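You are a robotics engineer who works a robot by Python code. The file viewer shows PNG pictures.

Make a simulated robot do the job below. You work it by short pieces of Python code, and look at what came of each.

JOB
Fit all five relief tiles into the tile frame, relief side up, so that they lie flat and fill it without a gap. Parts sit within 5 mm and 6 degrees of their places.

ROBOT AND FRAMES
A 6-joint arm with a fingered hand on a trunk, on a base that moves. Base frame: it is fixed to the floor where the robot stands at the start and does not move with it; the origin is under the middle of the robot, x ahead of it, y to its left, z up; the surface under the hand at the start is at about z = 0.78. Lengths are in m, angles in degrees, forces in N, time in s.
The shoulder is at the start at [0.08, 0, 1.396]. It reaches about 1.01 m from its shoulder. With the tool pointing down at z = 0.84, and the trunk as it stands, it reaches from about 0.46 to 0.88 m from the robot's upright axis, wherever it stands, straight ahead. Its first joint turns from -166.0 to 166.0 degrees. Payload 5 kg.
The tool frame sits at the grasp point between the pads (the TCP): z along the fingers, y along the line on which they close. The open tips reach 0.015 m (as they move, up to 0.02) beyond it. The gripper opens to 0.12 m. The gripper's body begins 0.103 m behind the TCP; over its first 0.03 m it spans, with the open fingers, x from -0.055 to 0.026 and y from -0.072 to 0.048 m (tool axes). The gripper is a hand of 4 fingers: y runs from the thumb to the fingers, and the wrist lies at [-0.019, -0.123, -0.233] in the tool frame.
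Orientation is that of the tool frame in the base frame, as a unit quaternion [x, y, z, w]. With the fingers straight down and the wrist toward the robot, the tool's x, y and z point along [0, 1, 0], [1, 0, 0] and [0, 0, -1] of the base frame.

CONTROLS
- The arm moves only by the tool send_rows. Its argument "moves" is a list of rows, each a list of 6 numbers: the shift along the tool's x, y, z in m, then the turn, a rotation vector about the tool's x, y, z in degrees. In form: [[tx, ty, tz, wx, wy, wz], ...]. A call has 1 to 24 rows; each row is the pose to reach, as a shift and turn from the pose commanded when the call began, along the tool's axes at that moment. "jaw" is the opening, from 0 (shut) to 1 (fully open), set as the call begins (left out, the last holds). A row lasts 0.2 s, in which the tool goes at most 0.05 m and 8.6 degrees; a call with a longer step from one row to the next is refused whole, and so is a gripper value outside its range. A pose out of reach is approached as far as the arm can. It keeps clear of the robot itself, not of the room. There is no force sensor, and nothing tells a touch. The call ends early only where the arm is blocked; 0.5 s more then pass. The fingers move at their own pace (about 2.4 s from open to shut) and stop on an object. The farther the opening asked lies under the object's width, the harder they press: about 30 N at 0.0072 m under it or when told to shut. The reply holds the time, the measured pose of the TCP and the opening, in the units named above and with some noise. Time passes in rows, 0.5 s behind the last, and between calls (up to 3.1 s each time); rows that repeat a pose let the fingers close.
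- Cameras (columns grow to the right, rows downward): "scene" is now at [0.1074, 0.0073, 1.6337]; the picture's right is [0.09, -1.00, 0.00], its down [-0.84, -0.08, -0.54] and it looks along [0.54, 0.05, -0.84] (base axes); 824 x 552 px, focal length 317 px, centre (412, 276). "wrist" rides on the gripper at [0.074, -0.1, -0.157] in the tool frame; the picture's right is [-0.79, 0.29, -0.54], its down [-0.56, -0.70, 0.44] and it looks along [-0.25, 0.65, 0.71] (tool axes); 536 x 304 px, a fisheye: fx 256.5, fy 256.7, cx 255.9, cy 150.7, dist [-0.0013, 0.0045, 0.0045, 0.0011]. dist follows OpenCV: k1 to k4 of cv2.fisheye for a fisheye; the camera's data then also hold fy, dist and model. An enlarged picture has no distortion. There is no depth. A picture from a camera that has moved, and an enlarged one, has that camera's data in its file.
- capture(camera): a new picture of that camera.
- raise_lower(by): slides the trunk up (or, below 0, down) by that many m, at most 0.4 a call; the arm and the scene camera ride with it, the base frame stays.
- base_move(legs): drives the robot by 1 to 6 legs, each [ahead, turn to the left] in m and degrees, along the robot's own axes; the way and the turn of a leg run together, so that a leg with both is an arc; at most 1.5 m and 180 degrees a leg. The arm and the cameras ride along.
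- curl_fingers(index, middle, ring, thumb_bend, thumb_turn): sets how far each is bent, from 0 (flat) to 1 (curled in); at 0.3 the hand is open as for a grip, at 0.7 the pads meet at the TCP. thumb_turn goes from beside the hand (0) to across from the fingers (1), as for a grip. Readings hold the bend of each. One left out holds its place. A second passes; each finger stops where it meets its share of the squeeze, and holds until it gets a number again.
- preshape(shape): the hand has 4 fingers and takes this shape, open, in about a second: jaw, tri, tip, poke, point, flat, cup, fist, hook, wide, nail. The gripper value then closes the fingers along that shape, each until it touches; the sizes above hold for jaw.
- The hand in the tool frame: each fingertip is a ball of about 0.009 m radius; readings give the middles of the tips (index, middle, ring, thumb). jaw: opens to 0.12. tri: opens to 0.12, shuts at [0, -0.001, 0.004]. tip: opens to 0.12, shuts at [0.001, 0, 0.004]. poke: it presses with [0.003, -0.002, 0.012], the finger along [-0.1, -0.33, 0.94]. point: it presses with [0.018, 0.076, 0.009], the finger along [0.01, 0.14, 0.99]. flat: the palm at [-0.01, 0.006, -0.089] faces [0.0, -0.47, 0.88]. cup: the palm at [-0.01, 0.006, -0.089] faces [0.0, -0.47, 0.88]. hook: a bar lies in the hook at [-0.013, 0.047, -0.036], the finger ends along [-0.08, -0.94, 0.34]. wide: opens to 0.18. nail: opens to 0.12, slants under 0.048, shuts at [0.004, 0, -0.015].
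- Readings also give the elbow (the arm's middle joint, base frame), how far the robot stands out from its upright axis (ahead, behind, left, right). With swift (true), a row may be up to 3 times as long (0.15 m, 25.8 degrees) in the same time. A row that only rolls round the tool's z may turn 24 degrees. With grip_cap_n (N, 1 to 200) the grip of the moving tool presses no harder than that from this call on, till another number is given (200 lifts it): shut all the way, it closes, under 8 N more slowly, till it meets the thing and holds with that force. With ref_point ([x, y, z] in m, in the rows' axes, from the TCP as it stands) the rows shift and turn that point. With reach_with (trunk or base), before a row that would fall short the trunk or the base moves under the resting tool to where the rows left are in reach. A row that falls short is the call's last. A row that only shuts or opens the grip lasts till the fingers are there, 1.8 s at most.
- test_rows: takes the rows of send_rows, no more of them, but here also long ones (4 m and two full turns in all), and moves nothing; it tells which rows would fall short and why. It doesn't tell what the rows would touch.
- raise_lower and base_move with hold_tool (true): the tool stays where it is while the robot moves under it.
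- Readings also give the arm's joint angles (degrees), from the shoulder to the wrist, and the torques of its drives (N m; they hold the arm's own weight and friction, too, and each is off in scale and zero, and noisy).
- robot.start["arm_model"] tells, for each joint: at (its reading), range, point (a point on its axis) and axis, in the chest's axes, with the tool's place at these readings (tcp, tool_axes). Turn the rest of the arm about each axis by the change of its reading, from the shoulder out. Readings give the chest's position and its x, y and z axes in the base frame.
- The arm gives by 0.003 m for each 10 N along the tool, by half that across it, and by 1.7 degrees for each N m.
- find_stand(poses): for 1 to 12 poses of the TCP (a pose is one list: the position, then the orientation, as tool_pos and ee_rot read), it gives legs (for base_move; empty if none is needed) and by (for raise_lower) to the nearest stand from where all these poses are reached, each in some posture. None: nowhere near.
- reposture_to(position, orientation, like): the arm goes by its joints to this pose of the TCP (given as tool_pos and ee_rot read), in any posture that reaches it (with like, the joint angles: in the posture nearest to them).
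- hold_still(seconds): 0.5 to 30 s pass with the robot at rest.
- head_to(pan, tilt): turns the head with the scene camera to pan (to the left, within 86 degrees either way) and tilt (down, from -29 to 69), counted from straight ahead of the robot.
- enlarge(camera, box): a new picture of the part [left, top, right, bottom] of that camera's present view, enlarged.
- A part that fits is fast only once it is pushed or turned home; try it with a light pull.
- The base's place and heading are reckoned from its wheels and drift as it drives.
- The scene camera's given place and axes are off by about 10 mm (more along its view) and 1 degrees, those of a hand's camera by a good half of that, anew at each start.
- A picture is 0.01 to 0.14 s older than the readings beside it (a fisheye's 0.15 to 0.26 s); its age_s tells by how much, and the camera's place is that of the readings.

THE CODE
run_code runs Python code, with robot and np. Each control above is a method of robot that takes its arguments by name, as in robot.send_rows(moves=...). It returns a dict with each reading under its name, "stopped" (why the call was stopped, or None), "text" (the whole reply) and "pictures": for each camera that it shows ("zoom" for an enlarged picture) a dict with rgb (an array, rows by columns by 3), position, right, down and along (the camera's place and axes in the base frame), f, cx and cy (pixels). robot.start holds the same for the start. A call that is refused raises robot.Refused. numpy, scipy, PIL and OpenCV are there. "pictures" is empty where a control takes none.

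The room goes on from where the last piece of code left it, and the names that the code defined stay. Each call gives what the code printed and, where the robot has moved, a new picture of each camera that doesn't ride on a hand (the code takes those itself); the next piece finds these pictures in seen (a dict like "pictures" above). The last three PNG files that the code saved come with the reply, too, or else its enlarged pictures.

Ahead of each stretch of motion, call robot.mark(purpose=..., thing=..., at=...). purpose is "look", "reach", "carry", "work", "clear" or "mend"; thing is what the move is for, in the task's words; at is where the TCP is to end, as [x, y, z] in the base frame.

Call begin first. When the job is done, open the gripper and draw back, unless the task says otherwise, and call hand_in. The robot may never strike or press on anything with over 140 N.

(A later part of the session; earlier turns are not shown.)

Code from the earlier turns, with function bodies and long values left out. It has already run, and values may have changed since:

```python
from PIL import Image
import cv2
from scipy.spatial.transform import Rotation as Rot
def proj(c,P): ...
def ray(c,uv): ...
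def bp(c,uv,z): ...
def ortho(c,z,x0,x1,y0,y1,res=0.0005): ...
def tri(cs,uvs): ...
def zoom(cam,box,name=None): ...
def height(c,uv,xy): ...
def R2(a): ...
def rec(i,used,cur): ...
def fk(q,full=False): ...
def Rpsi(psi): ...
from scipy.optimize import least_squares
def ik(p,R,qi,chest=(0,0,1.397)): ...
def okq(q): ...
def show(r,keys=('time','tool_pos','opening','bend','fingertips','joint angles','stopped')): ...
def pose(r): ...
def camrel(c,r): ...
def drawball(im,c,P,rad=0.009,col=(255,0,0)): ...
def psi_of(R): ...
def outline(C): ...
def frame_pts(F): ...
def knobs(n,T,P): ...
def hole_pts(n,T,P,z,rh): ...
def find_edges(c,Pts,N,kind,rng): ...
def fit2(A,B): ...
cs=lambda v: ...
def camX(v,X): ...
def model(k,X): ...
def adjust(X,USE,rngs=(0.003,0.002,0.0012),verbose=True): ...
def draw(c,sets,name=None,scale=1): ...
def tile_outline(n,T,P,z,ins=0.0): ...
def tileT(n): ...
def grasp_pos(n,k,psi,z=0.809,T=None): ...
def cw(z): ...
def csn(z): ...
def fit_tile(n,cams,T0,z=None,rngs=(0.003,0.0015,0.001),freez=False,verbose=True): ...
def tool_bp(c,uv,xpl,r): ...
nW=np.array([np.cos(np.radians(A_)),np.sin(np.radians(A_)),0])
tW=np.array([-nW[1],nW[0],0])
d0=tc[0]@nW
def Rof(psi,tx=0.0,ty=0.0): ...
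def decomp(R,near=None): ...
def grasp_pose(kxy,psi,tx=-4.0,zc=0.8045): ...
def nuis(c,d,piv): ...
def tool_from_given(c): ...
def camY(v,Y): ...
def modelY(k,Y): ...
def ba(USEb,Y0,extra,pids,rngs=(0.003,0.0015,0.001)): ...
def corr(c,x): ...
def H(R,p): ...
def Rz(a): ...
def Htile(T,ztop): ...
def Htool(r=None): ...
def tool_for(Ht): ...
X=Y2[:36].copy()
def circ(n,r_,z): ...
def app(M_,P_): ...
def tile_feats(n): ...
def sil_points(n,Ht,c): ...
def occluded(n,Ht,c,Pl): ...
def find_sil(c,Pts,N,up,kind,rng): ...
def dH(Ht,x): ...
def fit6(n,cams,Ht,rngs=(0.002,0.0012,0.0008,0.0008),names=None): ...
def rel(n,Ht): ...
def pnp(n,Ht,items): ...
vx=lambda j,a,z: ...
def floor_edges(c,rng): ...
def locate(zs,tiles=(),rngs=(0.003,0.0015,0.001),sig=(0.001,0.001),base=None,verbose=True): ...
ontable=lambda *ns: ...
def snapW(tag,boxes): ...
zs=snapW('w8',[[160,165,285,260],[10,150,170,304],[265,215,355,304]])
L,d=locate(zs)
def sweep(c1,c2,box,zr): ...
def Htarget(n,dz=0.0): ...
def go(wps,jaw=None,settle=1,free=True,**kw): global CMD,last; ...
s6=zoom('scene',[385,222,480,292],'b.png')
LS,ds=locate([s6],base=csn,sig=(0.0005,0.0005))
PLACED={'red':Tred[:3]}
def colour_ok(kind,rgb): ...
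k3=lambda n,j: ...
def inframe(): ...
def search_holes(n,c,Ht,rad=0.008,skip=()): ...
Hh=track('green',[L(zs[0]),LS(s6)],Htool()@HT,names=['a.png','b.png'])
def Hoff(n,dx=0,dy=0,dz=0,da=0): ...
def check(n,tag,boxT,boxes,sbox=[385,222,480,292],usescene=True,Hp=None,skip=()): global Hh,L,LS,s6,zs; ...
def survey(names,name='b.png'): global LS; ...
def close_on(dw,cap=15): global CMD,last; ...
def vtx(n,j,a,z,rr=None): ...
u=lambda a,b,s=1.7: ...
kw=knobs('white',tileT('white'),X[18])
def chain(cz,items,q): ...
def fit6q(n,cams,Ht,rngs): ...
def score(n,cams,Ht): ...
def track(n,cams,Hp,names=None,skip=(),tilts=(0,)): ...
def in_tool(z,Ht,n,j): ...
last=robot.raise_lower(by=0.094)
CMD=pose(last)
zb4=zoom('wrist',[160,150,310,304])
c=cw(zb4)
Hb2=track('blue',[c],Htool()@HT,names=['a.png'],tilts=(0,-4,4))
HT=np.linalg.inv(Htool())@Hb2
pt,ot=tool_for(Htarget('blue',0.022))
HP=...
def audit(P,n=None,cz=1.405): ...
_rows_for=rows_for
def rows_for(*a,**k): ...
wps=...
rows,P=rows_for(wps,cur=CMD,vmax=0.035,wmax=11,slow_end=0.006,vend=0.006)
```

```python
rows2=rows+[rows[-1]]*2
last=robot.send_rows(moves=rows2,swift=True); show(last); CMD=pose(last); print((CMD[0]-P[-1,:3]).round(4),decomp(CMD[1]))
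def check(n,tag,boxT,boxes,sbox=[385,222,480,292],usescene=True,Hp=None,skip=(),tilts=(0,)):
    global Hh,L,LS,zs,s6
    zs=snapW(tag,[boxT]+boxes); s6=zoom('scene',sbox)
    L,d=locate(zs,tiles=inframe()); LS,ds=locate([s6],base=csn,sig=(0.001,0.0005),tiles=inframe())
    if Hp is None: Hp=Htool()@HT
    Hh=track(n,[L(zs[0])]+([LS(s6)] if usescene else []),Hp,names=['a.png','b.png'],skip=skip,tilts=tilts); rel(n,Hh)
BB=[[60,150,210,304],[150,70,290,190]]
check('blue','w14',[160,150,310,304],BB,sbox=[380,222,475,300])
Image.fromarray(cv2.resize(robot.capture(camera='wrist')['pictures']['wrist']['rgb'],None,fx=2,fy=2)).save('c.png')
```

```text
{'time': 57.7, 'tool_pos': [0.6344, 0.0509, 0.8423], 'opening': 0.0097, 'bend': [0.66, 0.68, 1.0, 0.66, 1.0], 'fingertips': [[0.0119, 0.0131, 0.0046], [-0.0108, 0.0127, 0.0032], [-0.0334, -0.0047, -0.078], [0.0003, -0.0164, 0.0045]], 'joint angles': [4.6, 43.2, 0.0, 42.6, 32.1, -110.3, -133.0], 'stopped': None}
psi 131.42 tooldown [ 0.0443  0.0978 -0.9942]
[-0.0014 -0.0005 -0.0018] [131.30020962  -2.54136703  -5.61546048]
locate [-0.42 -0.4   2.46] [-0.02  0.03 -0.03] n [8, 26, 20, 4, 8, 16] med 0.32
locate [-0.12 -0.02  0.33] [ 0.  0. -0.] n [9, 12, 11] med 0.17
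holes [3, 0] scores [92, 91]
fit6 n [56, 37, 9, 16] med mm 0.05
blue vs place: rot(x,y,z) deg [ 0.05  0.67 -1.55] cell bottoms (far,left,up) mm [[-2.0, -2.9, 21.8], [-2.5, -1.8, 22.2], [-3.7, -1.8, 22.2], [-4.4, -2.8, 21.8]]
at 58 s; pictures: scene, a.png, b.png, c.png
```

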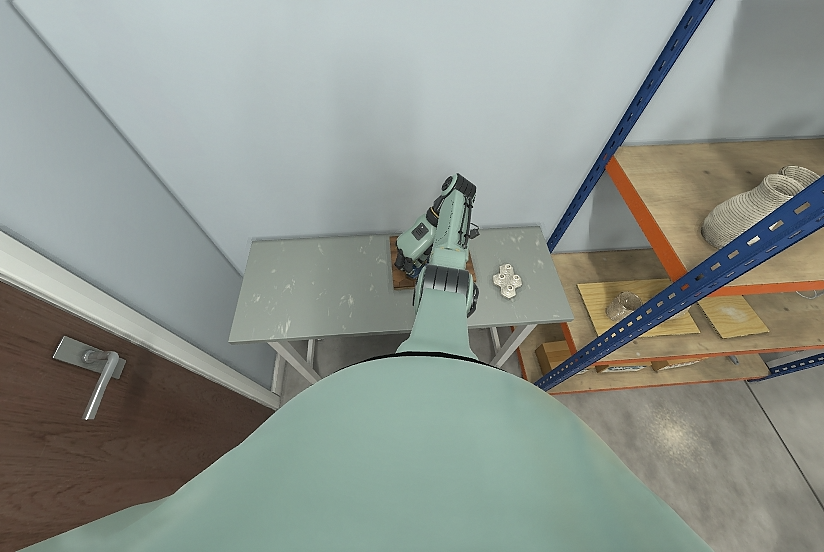

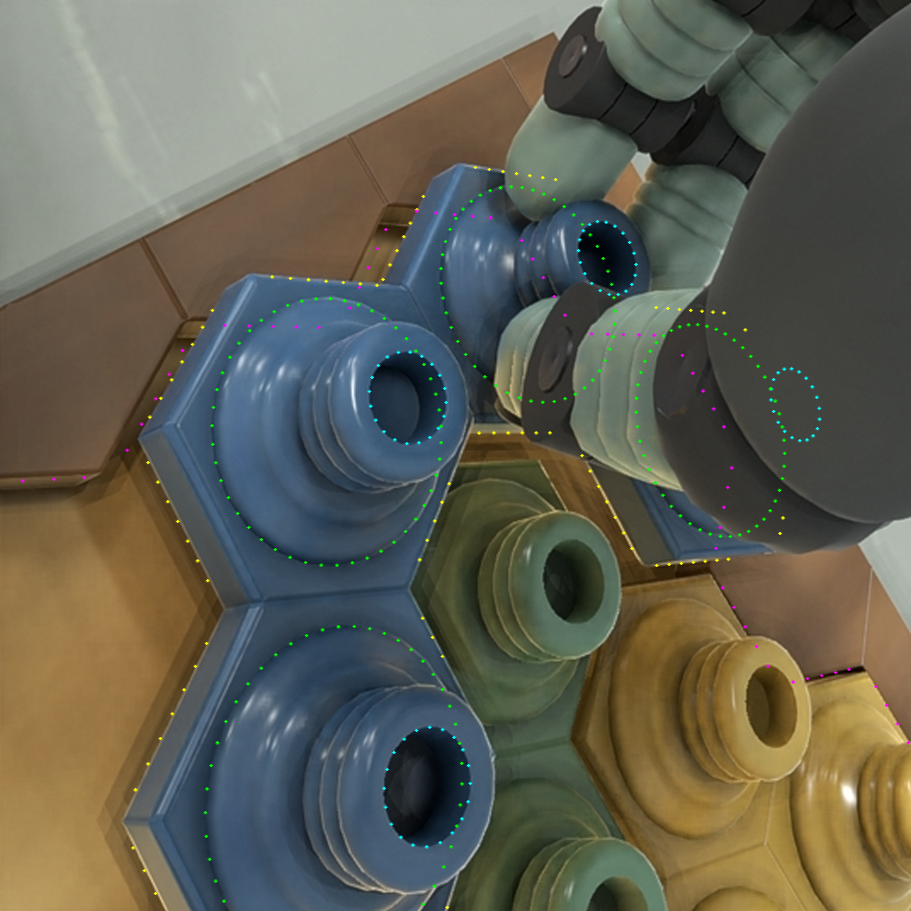

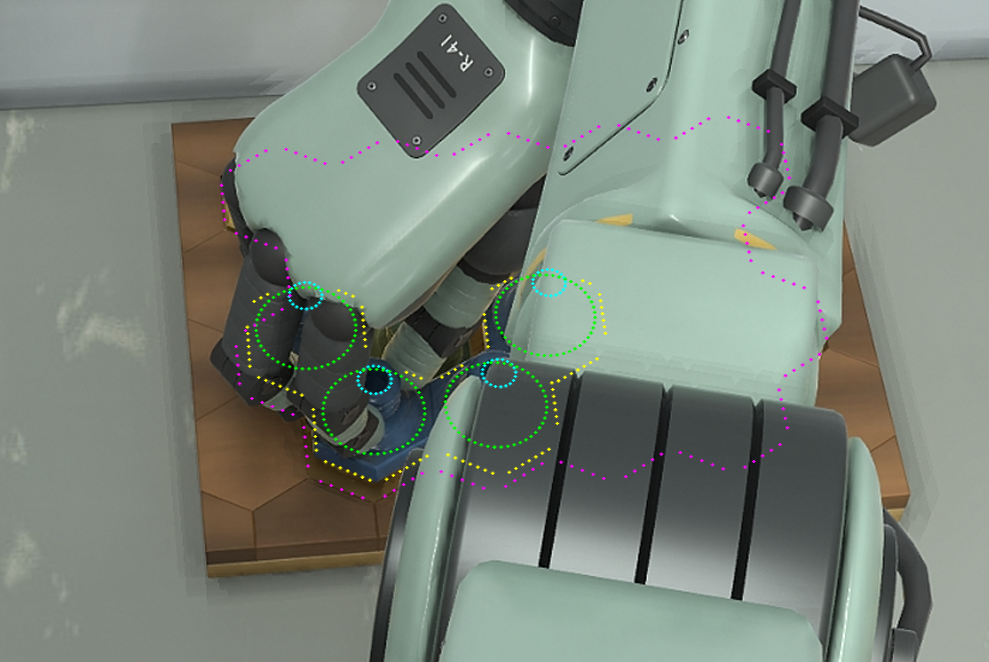

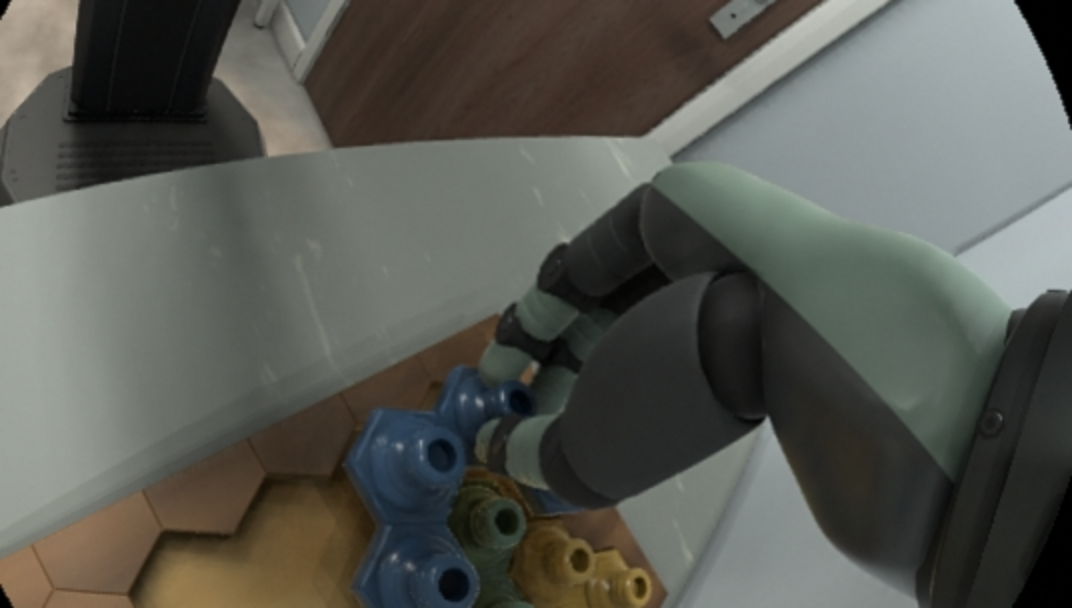

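```python
def locate2(zs,extra=(),sig=(0.004,0.002),verbose=True):
    piv=tool_from_given(zs[0])[0]; items=[]
    for z in zs:
        for n,T,zz in inframe(): items+=[(z,app(Htile(T,zz),np.array([k]))[0],u_) for c_,k,u_ in search_holes(n,cw(z),Htile(T,zz),rad=0.007)]
    def res(x): return np.concatenate([(proj(nuis(cw(z),x,piv),P_)-u_)/1.0 for z,P_,u_ in items]+[x[:3]/sig[0],x[3:]/sig[1]])
    s=least_squares(res,np.zeros(6),x_scale=0.001,loss='soft_l1'); d=s.x; print('holes',len(items),(d[:3]*1000).round(1),s.fun[:-6].round(1))
    feats=[('frame',frame_pts(X[12:18]))]+[(n,hole_pts(n,T,X[18],z,X[20])) for n,T,z in inframe()]
    for rng in (0.0025,0.0015,0.001):
        M=[(z,f[0],find_edges(nuis(cw(z),d,piv),*f,k,rng if k=='frame' else 0.001)) for z in zs for k,f in feats]+[(z,*floor_edges(nuis(cw(z),d,piv),rng)) for z in zs]
        M=[m for m in M if len(m[2])>2]
        def res(x): return np.concatenate([((proj(nuis(cw(z),x,piv),P_[E[:,0].astype(int)])-E[:,1:3])*E[:,3:5]).sum(1)/E[:,5]/0.0003 for z,P_,E in M])
        def full(x):
            r_=res(x); return np.r_[np.sign(r_)*np.sqrt(np.log1p(r_**2)),x[:3]/sig[0],x[3:]/sig[1]]
        d=least_squares(full,d,x_scale=0.001).x
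    print('locate',(d[:3]*1000).round(2),np.degrees(d[3:]).round(2),'n',[len(m[2]) for m in M],'med %.2f'%(np.median(np.abs(res(d)))*0.3))
    return (lambda z: nuis(cw(z),d,piv)),d
zs=[zs[0]]+snapW('w14b',[[50,205,185,304],[225,235,335,304]])
L,d=locate2(zs)
Hp=Htool()@HT; Hp[:3,3]+=d[:3]
Hh=track('blue',[L(zs[0])],Hp); rel('blue',Hh)
allholes=lambda: np.vstack([hole_pts(n,T,X[18],z,X[20])[0] for n,T,z in inframe()])
draw(L(zs[0]),[(frame_pts(X[12:18])[0],(255,0,255)),(allholes(),(255,255,0)),(app(Hh,tile_feats('blue')['hole'][0]),(0,255,255))],'a.png',1.7)
draw(L(zs[1]),[(frame_pts(X[12:18])[0],(255,0,255))],'b.png',1.4)
draw(LS(s6),[(app(Hh,tile_feats('blue')['hole'][0]),(0,255,255)),(app(Hh,sil_points('blue',Hh,LS(s6))[0]),(255,255,0)),(frame_pts(X[12:18])[0],(255,0,255))],'c.png',1.4);
```

```text
holes 6 [ 0.1 -0.1  2.8] [ 0.5 -1.4 -0.1  1.2  0.7 -2.1  0.1  0.7 -2.5  0.4 -0.1 -0. ]
locate [0.7  1.65 0.37] [ 0.15  0.16 -0.09] n [15, 26, 20, 7, 16, 35, 40, 12, 15, 6] med 0.06
holes [3] scores [77, 77]
fit6 n [56, 38] med mm 0.04
blue vs place: rot(x,y,z) deg [ 0.36  0.89 -1.51] cell bottoms (far,left,up) mm [[-0.6, -0.7, 19.5], [-1.2, 0.3, 20.0], [-2.3, 0.3, 19.7], [-2.9, -0.7, 19.0]]
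at 58 s; pictures: a.png, b.png, c.png
```

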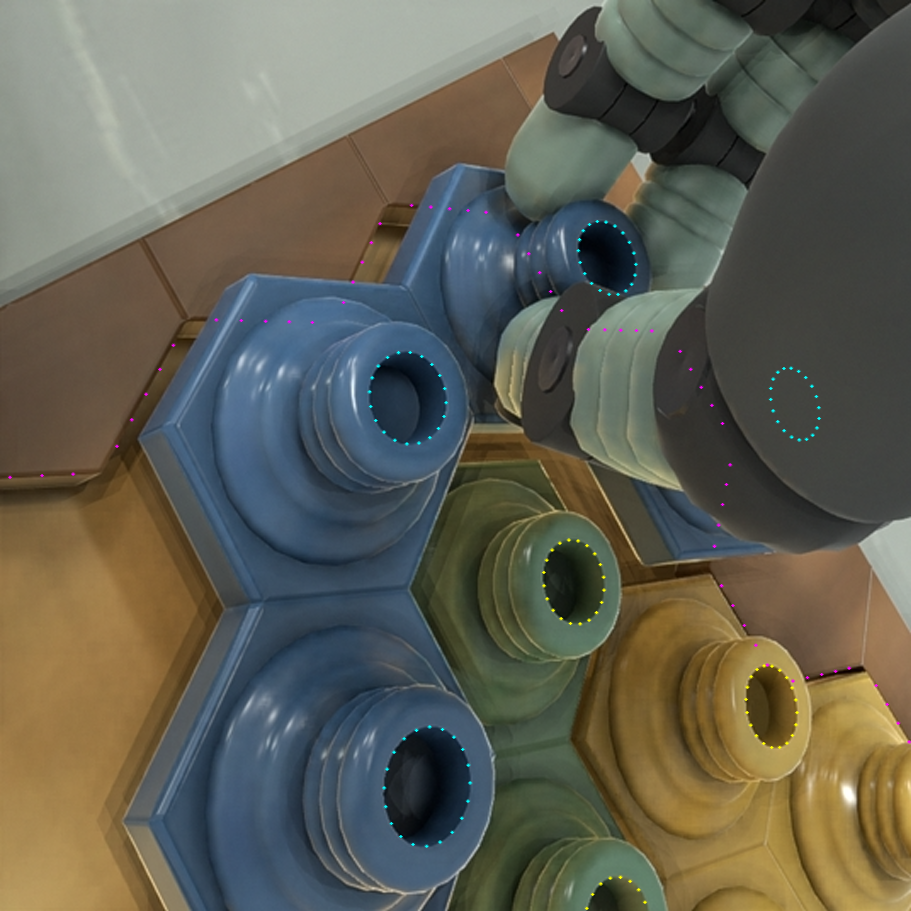

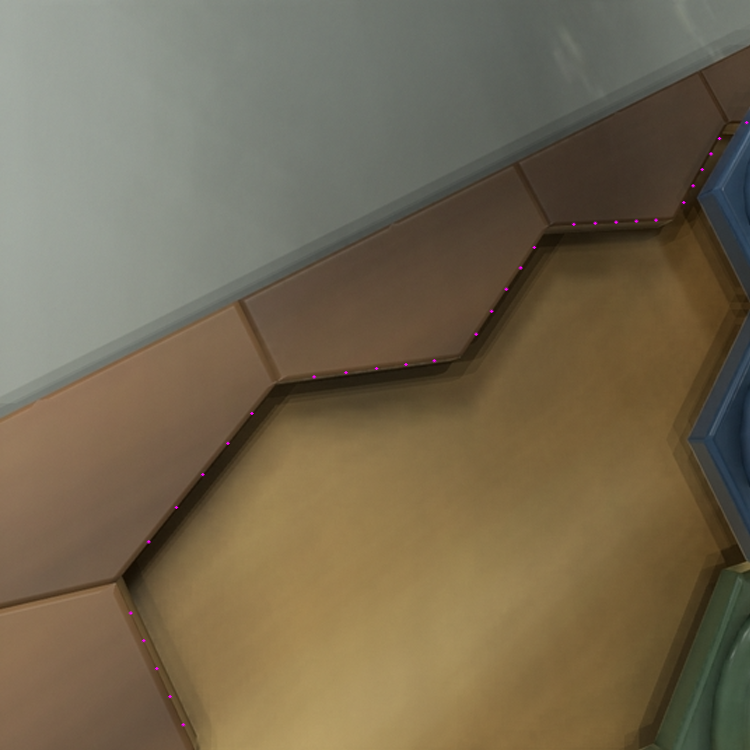

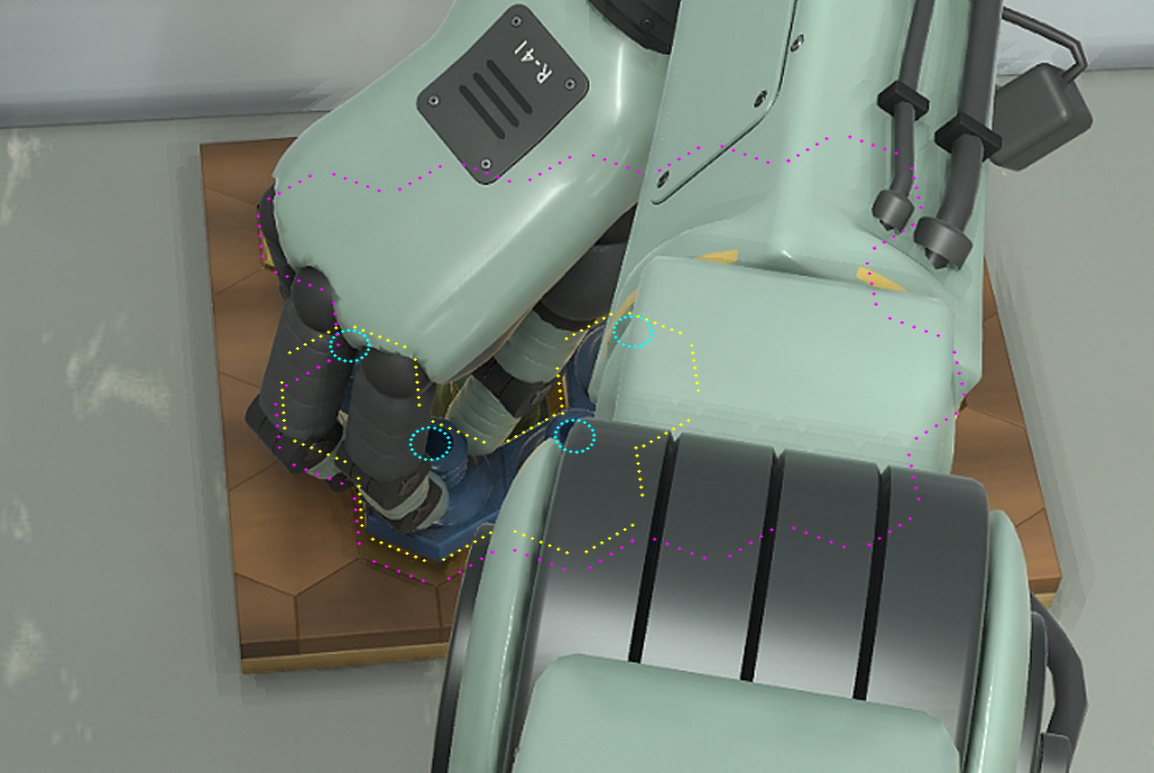

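```python
HT=np.linalg.inv(Htool())@Hh
p1,o1=tool_for(Hoff('blue',0.0002,0.0002,0.0145)); p2,o2=tool_for(Hoff('blue',0.0002,0.0002,0.011))
go([(p1,o1),(p2,o2)],vmax=0.004,wmax=1.5,free=False,settle=2)
def checkW(n,tag,boxes,Hp=None):
    global Hh,L,zs
    zs=snapW(tag,boxes); L,d=locate2(zs)
    if Hp is None: Hp=Htool()@HT
    Hh=track(n,[L(zs[0])],Hp); rel(n,Hh)
    draw(L(zs[0]),[(frame_pts(X[12:18])[0],(255,0,255)),(allholes(),(255,255,0)),(app(Hh,tile_feats(n)['hole'][0]),(0,255,255)),(app(Hh,circ(n,0.0183,-0.020)),(0,255,0))],'a.png',1.7)
BB=[[160,150,310,304],[50,205,185,304],[225,235,335,304]]
checkW('blue','w15',BB)
```

```text
{'time': 59.0, 'tool_pos': [0.6364, 0.0517, 0.8349], 'opening': 0.0099, 'bend': [0.66, 0.68, 1.0, 0.66, 1.0], 'fingertips': [[0.0119, 0.0131, 0.0046], [-0.0108, 0.0127, 0.0032], [-0.0334, -0.0047, -0.078], [-0.0003, -0.0162, 0.0025]], 'joint angles': [4.2, 43.4, 0.0, 41.1, 31.2, -109.1, -135.0], 'stopped': None}
psi 132.64 tooldown [ 0.0528  0.0956 -0.994 ]
rows 6 err mm [1.1 0.5 1.6] ori [132.54  -1.99  -5.95]
holes 6 [ 1.  -1.6  2.5] [-0.  -2.3 -1.3 -0.9  1.9 -1.4  0.6  1.1 -3.3  1.  -0.1  0.6]
locate [ 1.28 -0.07  0.04] [ 0.   -0.03  0.04] n [16, 27, 20, 9, 14, 36, 40, 12, 15, 5] med 0.05
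holes [3] scores [70, 69]
fit6 n [56, 29] med mm 0.04
blue vs place: rot(x,y,z) deg [-0.44  0.02  0.11] cell bottoms (far,left,up) mm [[0.1, -0.3, 11.7], [0.1, -0.3, 11.8], [0.2, -0.3, 12.2], [0.3, -0.3, 12.3]]
at 59 s; pictures: scene, a.png
```

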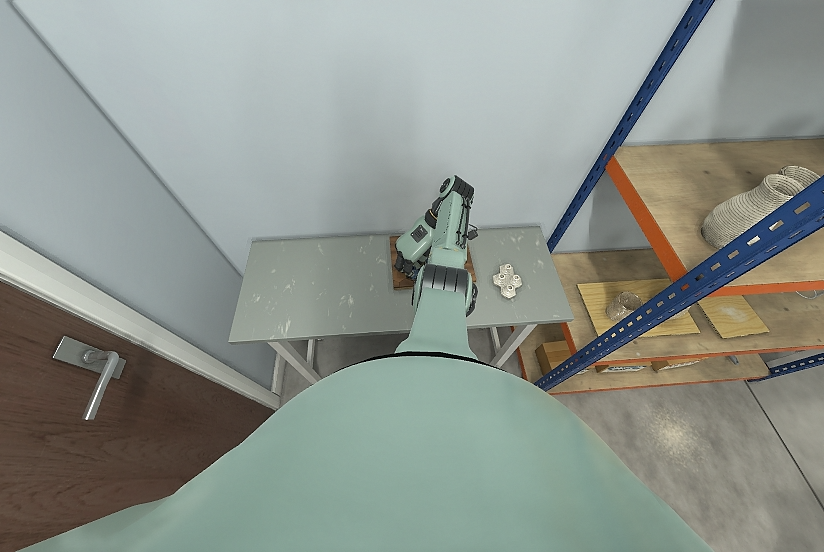

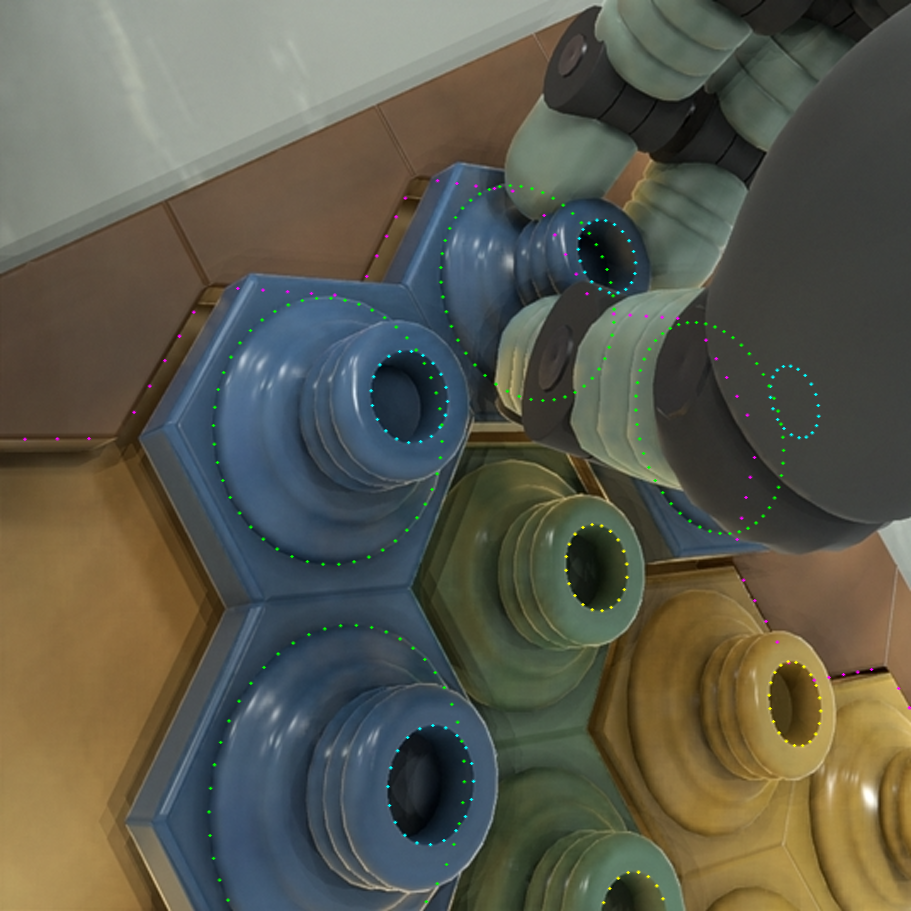

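```python
HT=np.linalg.inv(H(CMD[1],CMD[0]))@Hh
p2,o2=tool_for(Hoff('blue',0.0001,0.0001,-0.0002))
go([(p2,o2)],vmax=0.004,wmax=1.5,free=False,settle=2)
checkW('blue','w16',BB,Hp=Htarget('blue'))
```

```text
{'time': 60.5, 'tool_pos': [0.6363, 0.0507, 0.8225], 'opening': 0.0102, 'bend': [0.66, 0.68, 1.0, 0.66, 1.0], 'fingertips': [[0.0119, 0.0131, 0.0046], [-0.0108, 0.0127, 0.0032], [-0.0334, -0.0047, -0.078], [-0.0003, -0.0162, 0.0025]], 'joint angles': [4.4, 44.5, 0.0, 36.7, 31.1, -106.6, -137.0], 'stopped': None}
psi 132.78 tooldown [ 0.0509  0.1056 -0.9931]
rows 7 err mm [ 1.1 -0.7  1.2] ori [132.64  -2.48  -6.26]
holes 4 [ 0.5 -1.   1.8] [ 0.5 -1.2 -0.5  1.6  0.7 -1.8 -0.7  2.3]
locate [ 0.75 -0.61  0.73] [-0.03 -0.   -0.02] n [5, 26, 20, 5, 11, 34, 32, 3, 11, 4] med 0.06
holes [3] scores [61, 61]
fit6 n [56, 18] med mm 0.05
blue vs place: rot(x,y,z) deg [0.1  0.09 0.29] cell bottoms (far,left,up) mm [[-0.7, -0.2, 0.5], [-0.6, -0.4, 0.5], [-0.4, -0.4, 0.5], [-0.3, -0.2, 0.4]]
at 61 s; pictures: scene, a.png
```

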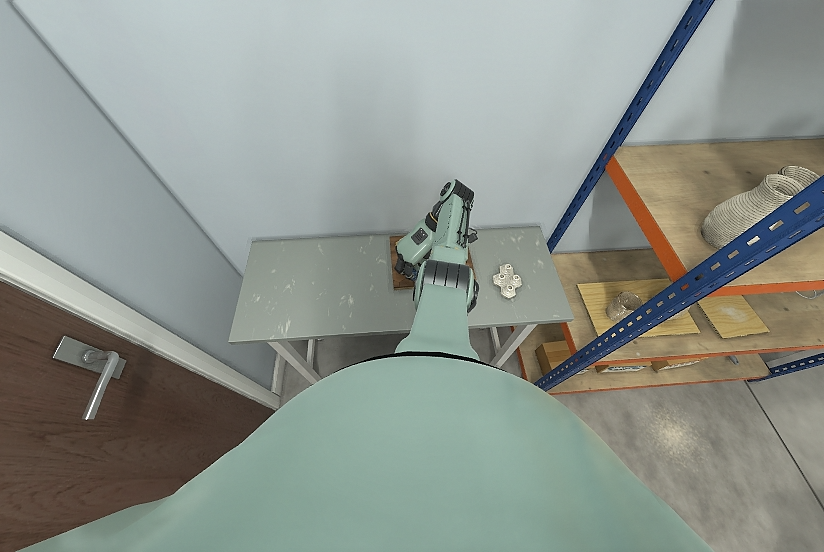

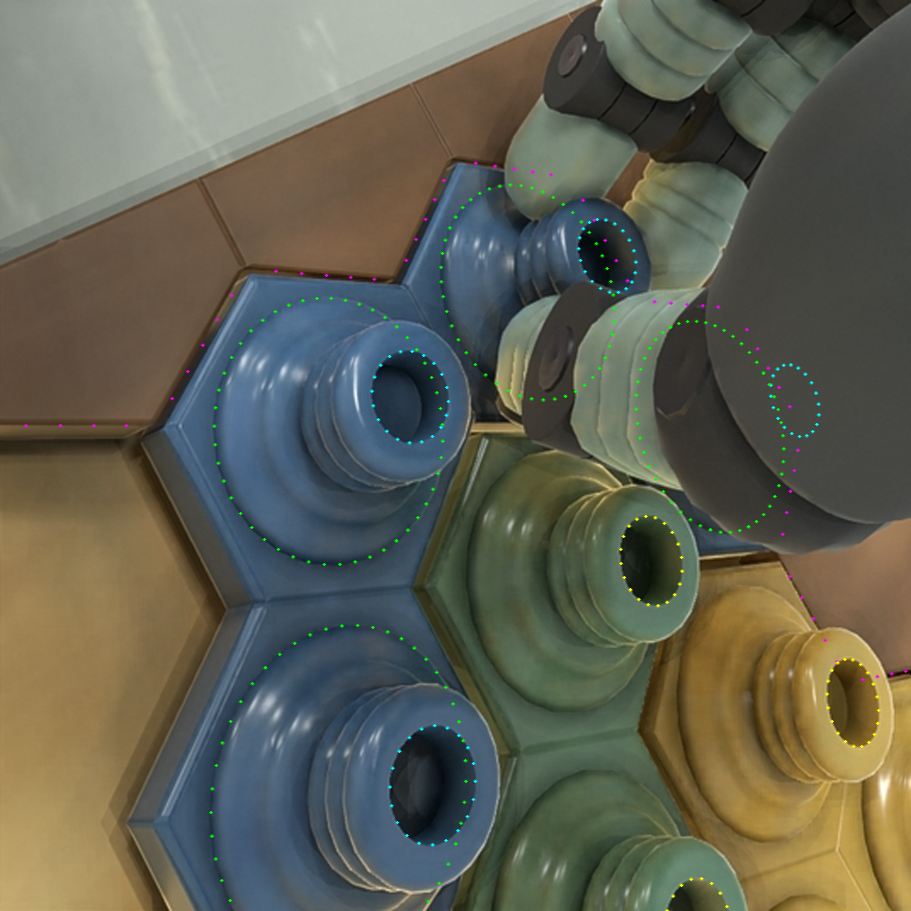

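```python
p0,R0=CMD; o0=tuple(decomp(R0))
robot.mark(purpose='clear',thing='blue relief tile',at=(p0+[0,0,0.035]).tolist())
last=robot.send_rows(moves=[[0,0,0,0,0,0]],jaw=0.23); show(last)
psW=X[14]-60-(X[14]-tileT('white')[2]); g,o=grasp_pose(kw[1],psW,zc=0.8055); print(g,o)
wps=[(p0+[0,0,0.028],o0),(p0+[0.002,-0.004,0.036],(o0[0]-6,o0[1],o0[2])),(np.array([0.66,-0.10,0.87]),(62,-4,-3)),(g+[0,0.012,0.048],(o[0]+6,-4,0)),(g+[0,0,0.028],o)]
rows,P=rows_for(wps,cur=CMD,vmax=0.035,wmax=8.2); print(len(rows)); audit(P); t=robot.test_rows(moves=rows)['text']; print(t)
```

```text
{'time': 62.0, 'tool_pos': [0.635, 0.0532, 0.8221], 'opening': 0.0276, 'bend': [0.6, 0.61, 0.96, 0.61, 1.0], 'fingertips': [[0.0112, 0.0223, 0.005], [-0.0108, 0.0226, 0.0049], [-0.0332, -0.008, -0.0661], [-0.0003, -0.0238, 0.0036]], 'joint angles': [4.4, 44.6, 0.0, 36.5, 31.0, -106.3, -137.1], 'stopped': None}
psi 132.77 tooldown [ 0.0524  0.1019 -0.9934]
[ 0.68708117 -0.24419936  0.80975465] (np.float64(0.6631276228665612), -4.0, 0.0)
19
[  0.635   0.051   0.832 132.732] [   4.   43.   40.   31. -108. -136.] ok wall 0.032 shelf 0.328 
[  0.637   0.047   0.855 128.214] [   5.   41.   49.   34. -112. -129.] ok wall 0.041 shelf 0.319 
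[  0.639   0.032   0.858 120.363] [   8.   39.   53.   36. -111. -123.] ok wall 0.056 shelf 0.296 
[  0.642   0.015   0.86  112.515] [  10.   37.   56.   38. -109. -117.] ok wall 0.072 shelf 0.274 
[  0.645  -0.003   0.862 104.667] [  13.   36.   59.   39. -107. -111.] ok wall 0.088 shelf 0.253 
[ 0.648 -0.021  0.863 96.821] [  15.   34.   62.   40. -105. -106.] ok wall 0.105 shelf 0.234 
[ 0.651 -0.039  0.865 88.974] [  17.   33.   65.   41. -103. -100.] ok wall 0.123 shelf 0.217 
[ 0.653 -0.057  0.866 81.127] [  19.   32.   67.   41. -100.  -95.] ok wall 0.120 shelf 0.202 
[ 0.656 -0.075  0.867 73.279] [ 21.  30.  69.  41. -97. -89.] ok wall 0.117 shelf 0.190 
[ 0.66  -0.093  0.867 65.431] [ 23.  29.  71.  41. -94. -84.] ok wall 0.116 shelf 0.179 
[ 0.663 -0.111  0.867 57.582] [ 24.  28.  73.  40. -91. -78.] ok wall 0.116 shelf 0.170 
[ 0.666 -0.13   0.866 49.733] [ 26.  27.  75.  39. -88. -73.] ok wall 0.116 shelf 0.162 
[ 0.67  -0.148  0.865 41.884] [ 27.  26.  76.  37. -84. -67.] ok wall 0.116 shelf 0.156 
[ 0.674 -0.167  0.864 34.035] [ 28.  25.  77.  35. -81. -61.] ok wall 0.113 shelf 0.152 
[ 0.677 -0.186  0.862 26.185] [ 29.  25.  78.  33. -77. -55.] ok wall 0.111 shelf 0.148 
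[ 0.681 -0.204  0.859 18.335] [ 29.  24.  78.  30. -74. -49.] ok wall 0.110 shelf 0.146 
[ 0.685 -0.223  0.855 10.484] [ 29.  24.  78.  26. -70. -42.] ok wall 0.111 shelf 0.144 
[ 0.687 -0.239  0.846  3.12 ] [ 30.  24.  77.  23. -66. -36.] ok wall 0.113 shelf 0.144 
[ 0.687 -0.244  0.838  0.663] [ 30.  23.  76.  22. -64. -34.] ok wall 0.115 shelf 0.146 
every row is in reach
fingertips at the last pose, as now bent (base frame): [[0.71, -0.233, 0.834], [0.71, -0.255, 0.834], [0.674, -0.277, 0.903], [0.663, -0.244, 0.832]]
at 62 s; pictures: scene
```

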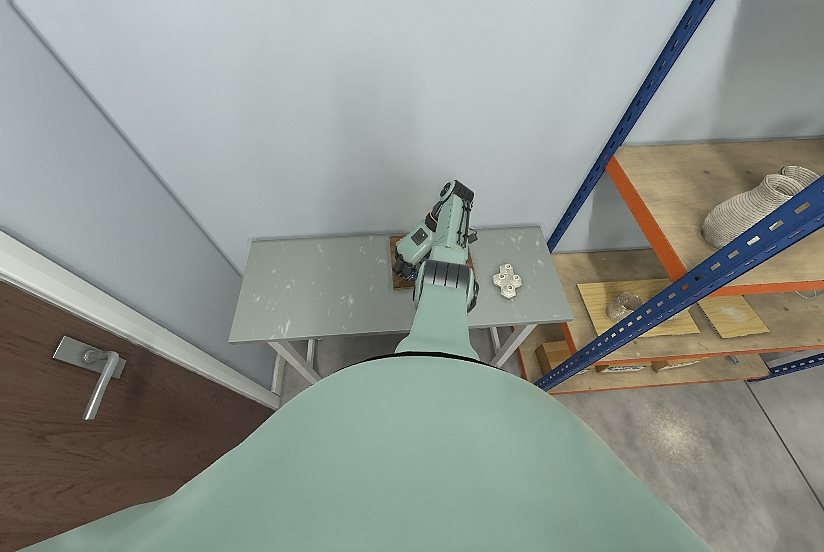

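```python
robot.mark(purpose='reach',thing='white relief tile',at=g.tolist())
go(wps,vmax=0.035,wmax=8.2,settle=2)
zw1=zoom('wrist',[160,150,310,304]); c=cw(zw1)
Hw=track('white',[c],Htile(tileT('white'),X[19]),names=['a.png']); print(Hw[:3,3],Rot.from_matrix(Hw[:3,:3]).as_euler('xyz',degrees=True).round(2),tileT('white'))
survey(['red','green','yellow','blue'])
```

```text
{'time': 66.3, 'tool_pos': [0.6859, -0.2443, 0.8386], 'opening': 0.0275, 'bend': [0.61, 0.61, 0.95, 0.61, 1.0], 'fingertips': [[0.0112, 0.0223, 0.005], [-0.0108, 0.0226, 0.0049], [-0.0332, -0.008, -0.0661], [-0.0003, -0.0238, 0.0036]], 'joint angles': [29.6, 23.5, 0.0, 75.9, 21.5, -64.4, -33.3], 'stopped': None}
psi 0.4 tooldown [ 0.065   0.0031 -0.9979]
rows 21 err mm [-1.2 -0.1  0.8] ori [ 0.41 -3.73  0.15]
holes [4] scores [117, 117]
fit6 n [80, 53] med mm 0.05
[ 0.64858748 -0.24280259  0.81100532] [-0.32  0.16 60.65] [ 0.64960836 -0.24413305 60.66312762]
locate [ 0.15  0.06 -0.19] [-0.    0.02  0.02] n [72, 49] med 0.09
red [ 0.7689 -0.0321 10.4013  0.8219] n [[20, 20, 20]] med mm 0.04
red vs place: rot(x,y,z) deg [ 0.    0.   -1.09] cell bottoms (far,left,up) mm [[1.0, -0.1, 0.0], [0.1, -0.1, 0.0], [-0.7, -0.0, 0.0]]
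green [ 0.7142 -0.0033 11.0184  0.8219] n [[20, 20, 20, 20]] med mm 0.03
green vs place: rot(x,y,z) deg [ 0.    0.   -0.48] cell bottoms (far,left,up) mm [[0.5, 0.5, 0.0], [0.3, 0.2, 0.0], [-0.1, 0.2, 0.0], [-0.5, 0.2, 0.0]]
yellow [ 0.7348  0.0742 12.161   0.8219] n [[20, 20, 20]] med mm 0.03
yellow vs place: rot(x,y,z) deg [0.   0.   0.67] cell bottoms (far,left,up) mm [[0.3, 0.5, 0.0], [0.8, 0.5, 0.0], [0.6, 0.1, 0.0]]
blue [ 0.6572  0.0355 11.72    0.8219] n [[20, 20, 20, 20]] med mm 0.03
blue vs place: rot(x,y,z) deg [0.   0.   0.23] cell bottoms (far,left,up) mm [[-0.4, 0.1, 0.0], [-0.3, -0.1, 0.0], [-0.1, -0.1, 0.0], [-0.0, 0.1, 0.0]]
at 66 s; pictures: scene, a.png, b.png
```

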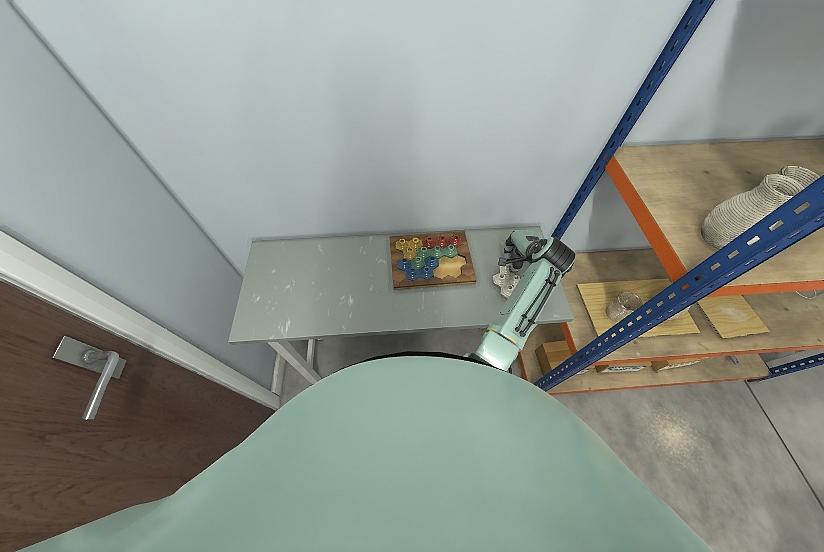

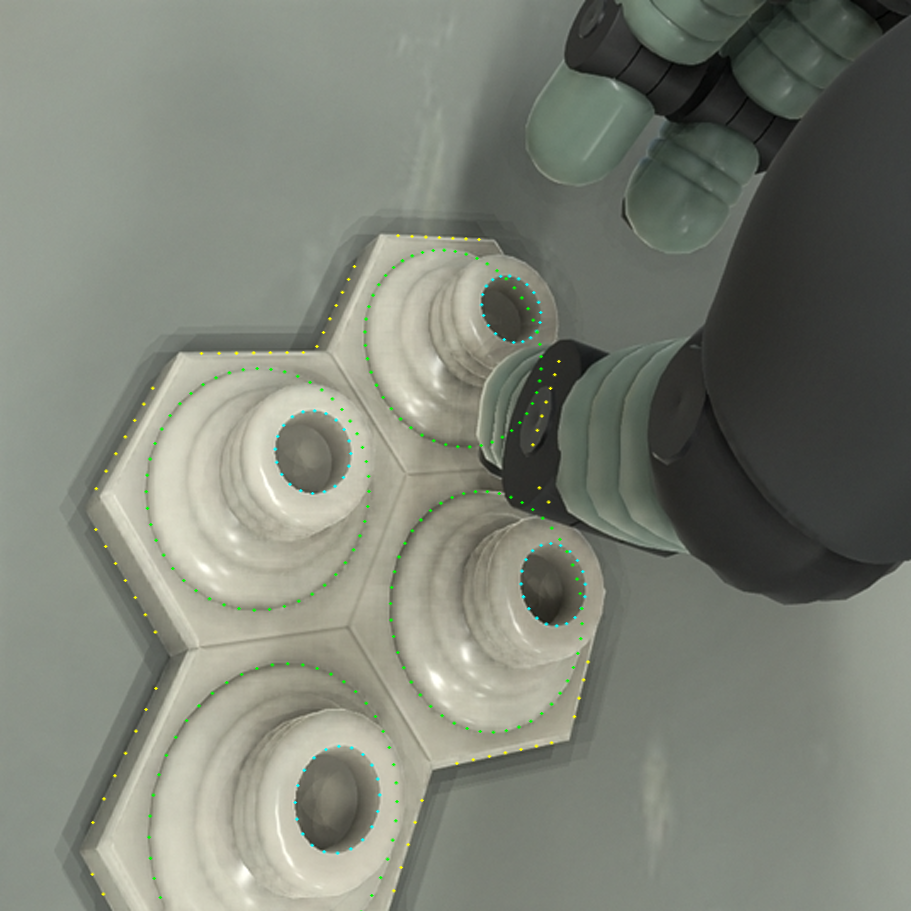

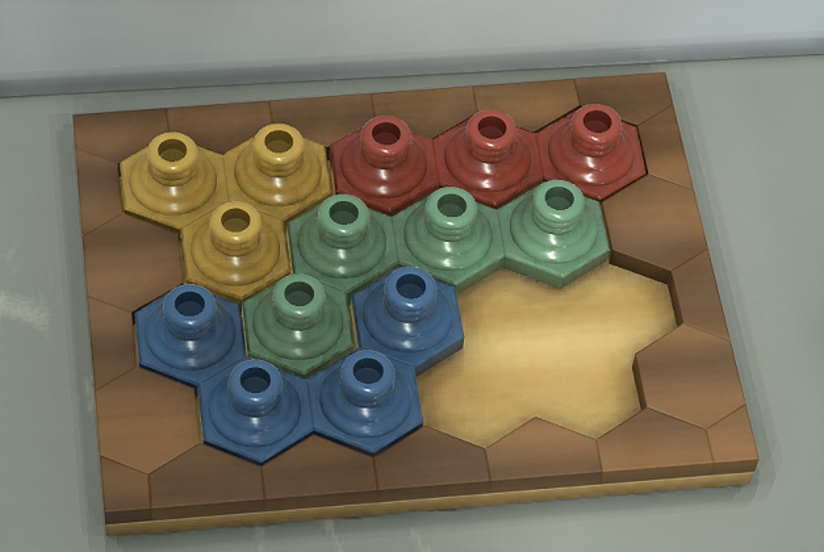

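```python
pg,Rg=tool_from_given(zw1); kn=app(Hw,np.array([k3('white',1)]))[0]; print(in_tool(zw1,Hw,'white',1))
o=(psW,-4.0,0.0); gt=kn-Rof(*o)@np.array([0.0021,0.0005,-0.0005]); g=CMD[0]+(gt-pg); print(g,gt)
robot.mark(purpose='reach',thing='white relief tile',at=g.tolist())
go([(g+[0,0,0.02],o),(g+[0,0,0.012],o),(g,o)],vmax=0.008,settle=2,free=False)
zw2=zoom('wrist',[160,150,310,304]); c=cw(zw2)
Hw=track('white',[c],Hw,names=['a.png']); print(Hw[:3,3],Rot.from_matrix(Hw[:3,:3]).as_euler('xyz',degrees=True).round(2),in_tool(zw2,Hw,'white',1))
```

```text
[ 3.4 -1.  28.3]
[ 0.68632357 -0.24284953  0.80975228] [ 0.68641346 -0.24447059  0.81060045]
{'time': 68.0, 'tool_pos': [0.6874, -0.243, 0.8087], 'opening': 0.0277, 'bend': [0.61, 0.61, 0.95, 0.61, 1.0], 'fingertips': [[0.0112, 0.0223, 0.005], [-0.0108, 0.0226, 0.0049], [-0.0332, -0.008, -0.0661], [-0.0003, -0.0238, 0.0036]], 'joint angles': [29.5, 23.2, 0.0, 71.1, 22.7, -59.4, -35.5], 'stopped': None}
psi 0.56 tooldown [ 0.0721  0.0046 -0.9974]
rows 8 err mm [ 1.1 -0.2 -1.1] ori [ 0.57 -4.14  0.22]
holes [3] scores [99, 99]
fit6 n [60, 50] med mm 0.05
[ 0.65013634 -0.24225743  0.8108857 ] [-0.11  0.08 60.61] [ 1.5 -0.4 -0.8]
at 68 s; pictures: scene, a.png
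```

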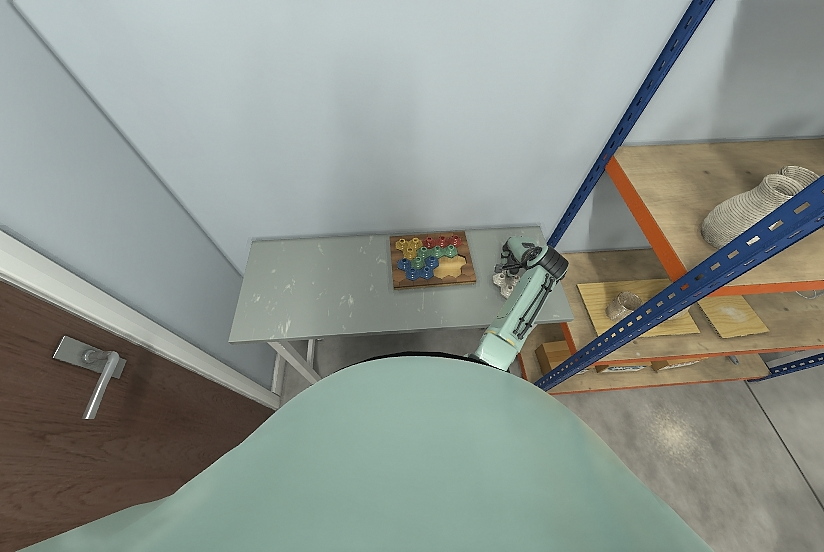

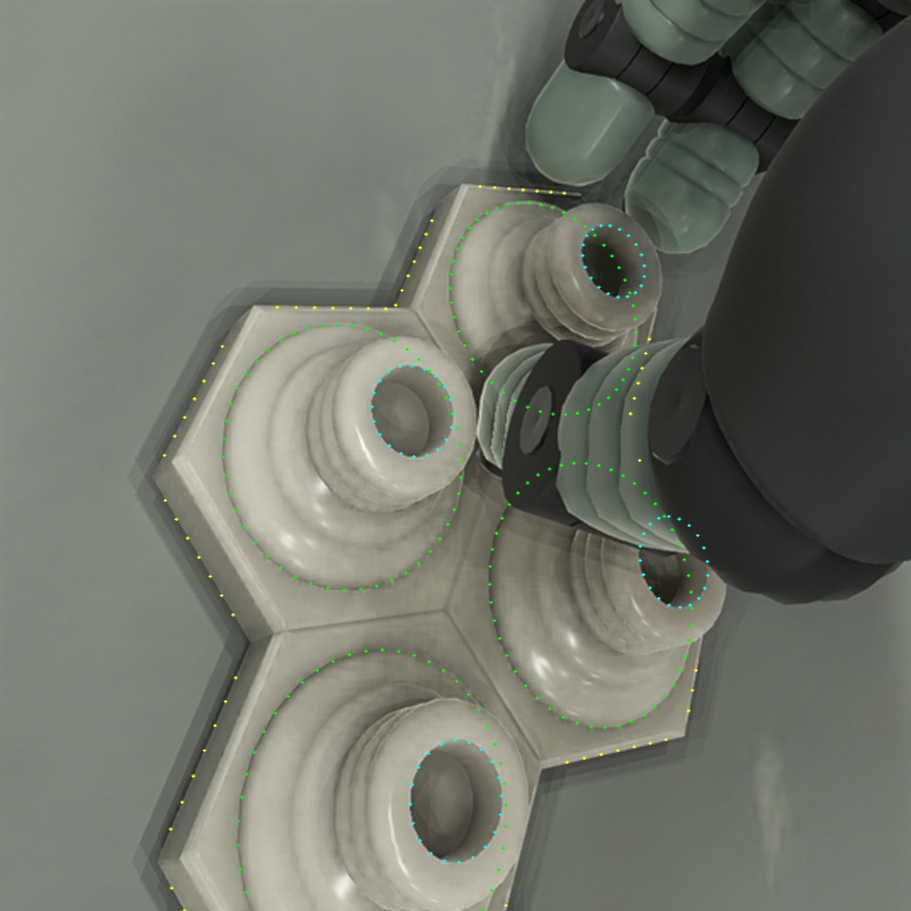

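```python
last=robot.send_rows(moves=[[0,0,0,0,0,0]],jaw=0.0,grip_cap_n=15); show(last); assert 0.008<last['opening']<0.02
zw3=zoom('wrist',[160,150,310,304]); Hw=track('white',[cw(zw3)],Hw); print(in_tool(zw3,Hw,'white',1))
HT=np.linalg.inv(Htool())@Hw
p0,R0=CMD; o0=tuple(decomp(R0))
robot.mark(purpose='carry',thing='white relief tile',at=tool_for(Htarget('white'))[0].tolist())
go([(p0+[0,0,0.042],o0)],vmax=0.014,settle=1)
zw4=zoom('wrist',[160,150,310,304]); c=cw(zw4)
Hw2=track('white',[c],Htool()@HT,names=['a.png'],tilts=(0,-4,4)); print(Hw2[:3,3],Rot.from_matrix(Hw2[:3,:3]).as_euler('xyz',degrees=True).round(2),in_tool(zw4,Hw2,'white',1))
HT=np.linalg.inv(Htool())@Hw2
pt,ot=tool_for(Htarget('white',0.022)); print(pt,ot)
p0,R0=CMD; o0=tuple(decomp(R0))
wps=[(p0+[0,0.03,0.022],(o0[0]-9,o0[1],o0[2])),(pt+[-0.004,-0.025,0.028],(ot[0]+3,ot[1],ot[2])),(pt+[0,0,0.014],ot),(pt,ot)]
rows,P=rows_for(wps,cur=CMD,vmax=0.035,slow_end=0.006,vend=0.006); audit(P,'white'); print(robot.test_rows(moves=rows)['text'])
```

```text
{'time': 69.5, 'tool_pos': [0.6875, -0.2427, 0.8086], 'opening': 0.0132, 'bend': [0.67, 0.65, 0.98, 0.65, 1.0], 'fingertips': [[0.0109, 0.0132, 0.0061], [-0.012, 0.0162, 0.0057], [-0.0336, -0.0084, -0.0709], [0.0006, -0.0176, 0.0036]], 'joint angles': [29.5, 23.1, 0.0, 71.2, 22.8, -59.2, -35.6], 'stopped': None}
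psi 0.72 tooldown [ 0.0749  0.0047 -0.9972]
holes [3] scores [104, 104]
fit6 n [69, 47] med mm 0.04
[ 1.2 -0.5 -0.9]
{'time': 71.0, 'tool_pos': [0.6881, -0.2428, 0.8517], 'opening': 0.0123, 'bend': [0.68, 0.67, 1.0, 0.65, 1.0], 'fingertips': [[0.0112, 0.0129, 0.0041], [-0.0113, 0.0142, 0.0035], [-0.0327, -0.0045, -0.0773], [0.0, -0.0167, 0.0025]], 'joint angles': [29.5, 23.3, 0.0, 78.2, 21.2, -66.0, -32.4], 'stopped': None}
psi 0.4 tooldown [ 0.0721  0.0045 -0.9974]
rows 6 err mm [ 1.8  0.  -0.1] ori [ 0.41 -4.14  0.23]
holes [3] scores [103, 103, 103, 103, 52, 45, 35, 32, 31, 24]
fit6 n [69, 47] med mm 0.05
[ 0.64950573 -0.24466675  0.85142242] [ 3.6  -7.16 60.63] [ 0.6 -0.  -0.2]
[ 0.70376321 -0.08999355  0.8437101 ] (np.float64(-48.671404801607665), np.float64(-3.6881683155010068), np.float64(-7.7792620538977815))
[ 0.688 -0.235  0.857 -1.863] [ 28.  22.  80.  19. -66. -28.] ok wall 0.113 shelf 0.160 tile low 0.819 wall 0.154 to knobs 0.135
[ 0.689 -0.214  0.869 -8.642] [ 24.  20.  86.  11. -66. -17.] ok wall 0.112 shelf 0.187 tile low 0.831 wall 0.150 to knobs 0.112
[  0.691  -0.194   0.872 -15.793] [ 20.  19.  89.   2. -66.  -4.] ok wall 0.107 shelf 0.207 tile low 0.835 wall 0.146 to knobs 0.089
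[  0.693  -0.175   0.873 -22.909] [ 15.  18.  90.  -8. -68.   7.] ok wall 0.103 shelf 0.227 tile low 0.837 wall 0.142 to knobs 0.069
[  0.695  -0.156   0.873 -30.006] [ 10.  19.  89. -17. -70.  19.] ok wall 0.100 shelf 0.247 tile low 0.838 wall 0.136 to knobs 0.049
[  0.697  -0.137   0.872 -37.106] [  6.  20.  87. -25. -74.  29.] ok wall 0.097 shelf 0.268 tile low 0.838 wall 0.130 to knobs 0.030
[  0.7    -0.115   0.869 -44.222] [  1.  22.  83. -32. -78.  39.] ok wall 0.092 shelf 0.289 tile low 0.837 wall 0.123 to knobs 0.014
[  0.703  -0.095   0.86  -48.037] [ -2.  24.  79. -35. -80.  46.] ok wall 0.085 shelf 0.307 tile low 0.828 wall 0.117 to knobs 0.011
[  0.704  -0.09    0.851 -48.671] [ -2.  24.  77. -36. -80.  48.] ok wall 0.084 shelf 0.311 tile low 0.819 wall 0.115 to knobs 0.011
[  0.704  -0.09    0.846 -48.671] [ -2.  24.  76. -36. -79.  49.] ok wall 0.084 shelf 0.311 tile low 0.814 wall 0.115 to knobs 0.011
[  0.704  -0.09    0.844 -48.671] [ -2.  24.  76. -36. -79.  49.] ok wall 0.084 shelf 0.311 tile low 0.812 wall 0.115 to knobs 0.011
every row is in reach
fingertips at the last pose, as now bent (base frame): [[0.719, -0.093, 0.838], [0.702, -0.109, 0.841], [0.679, -0.097, 0.923], [0.69, -0.078, 0.838]]
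at 71 s; pictures: scene, a.png
```

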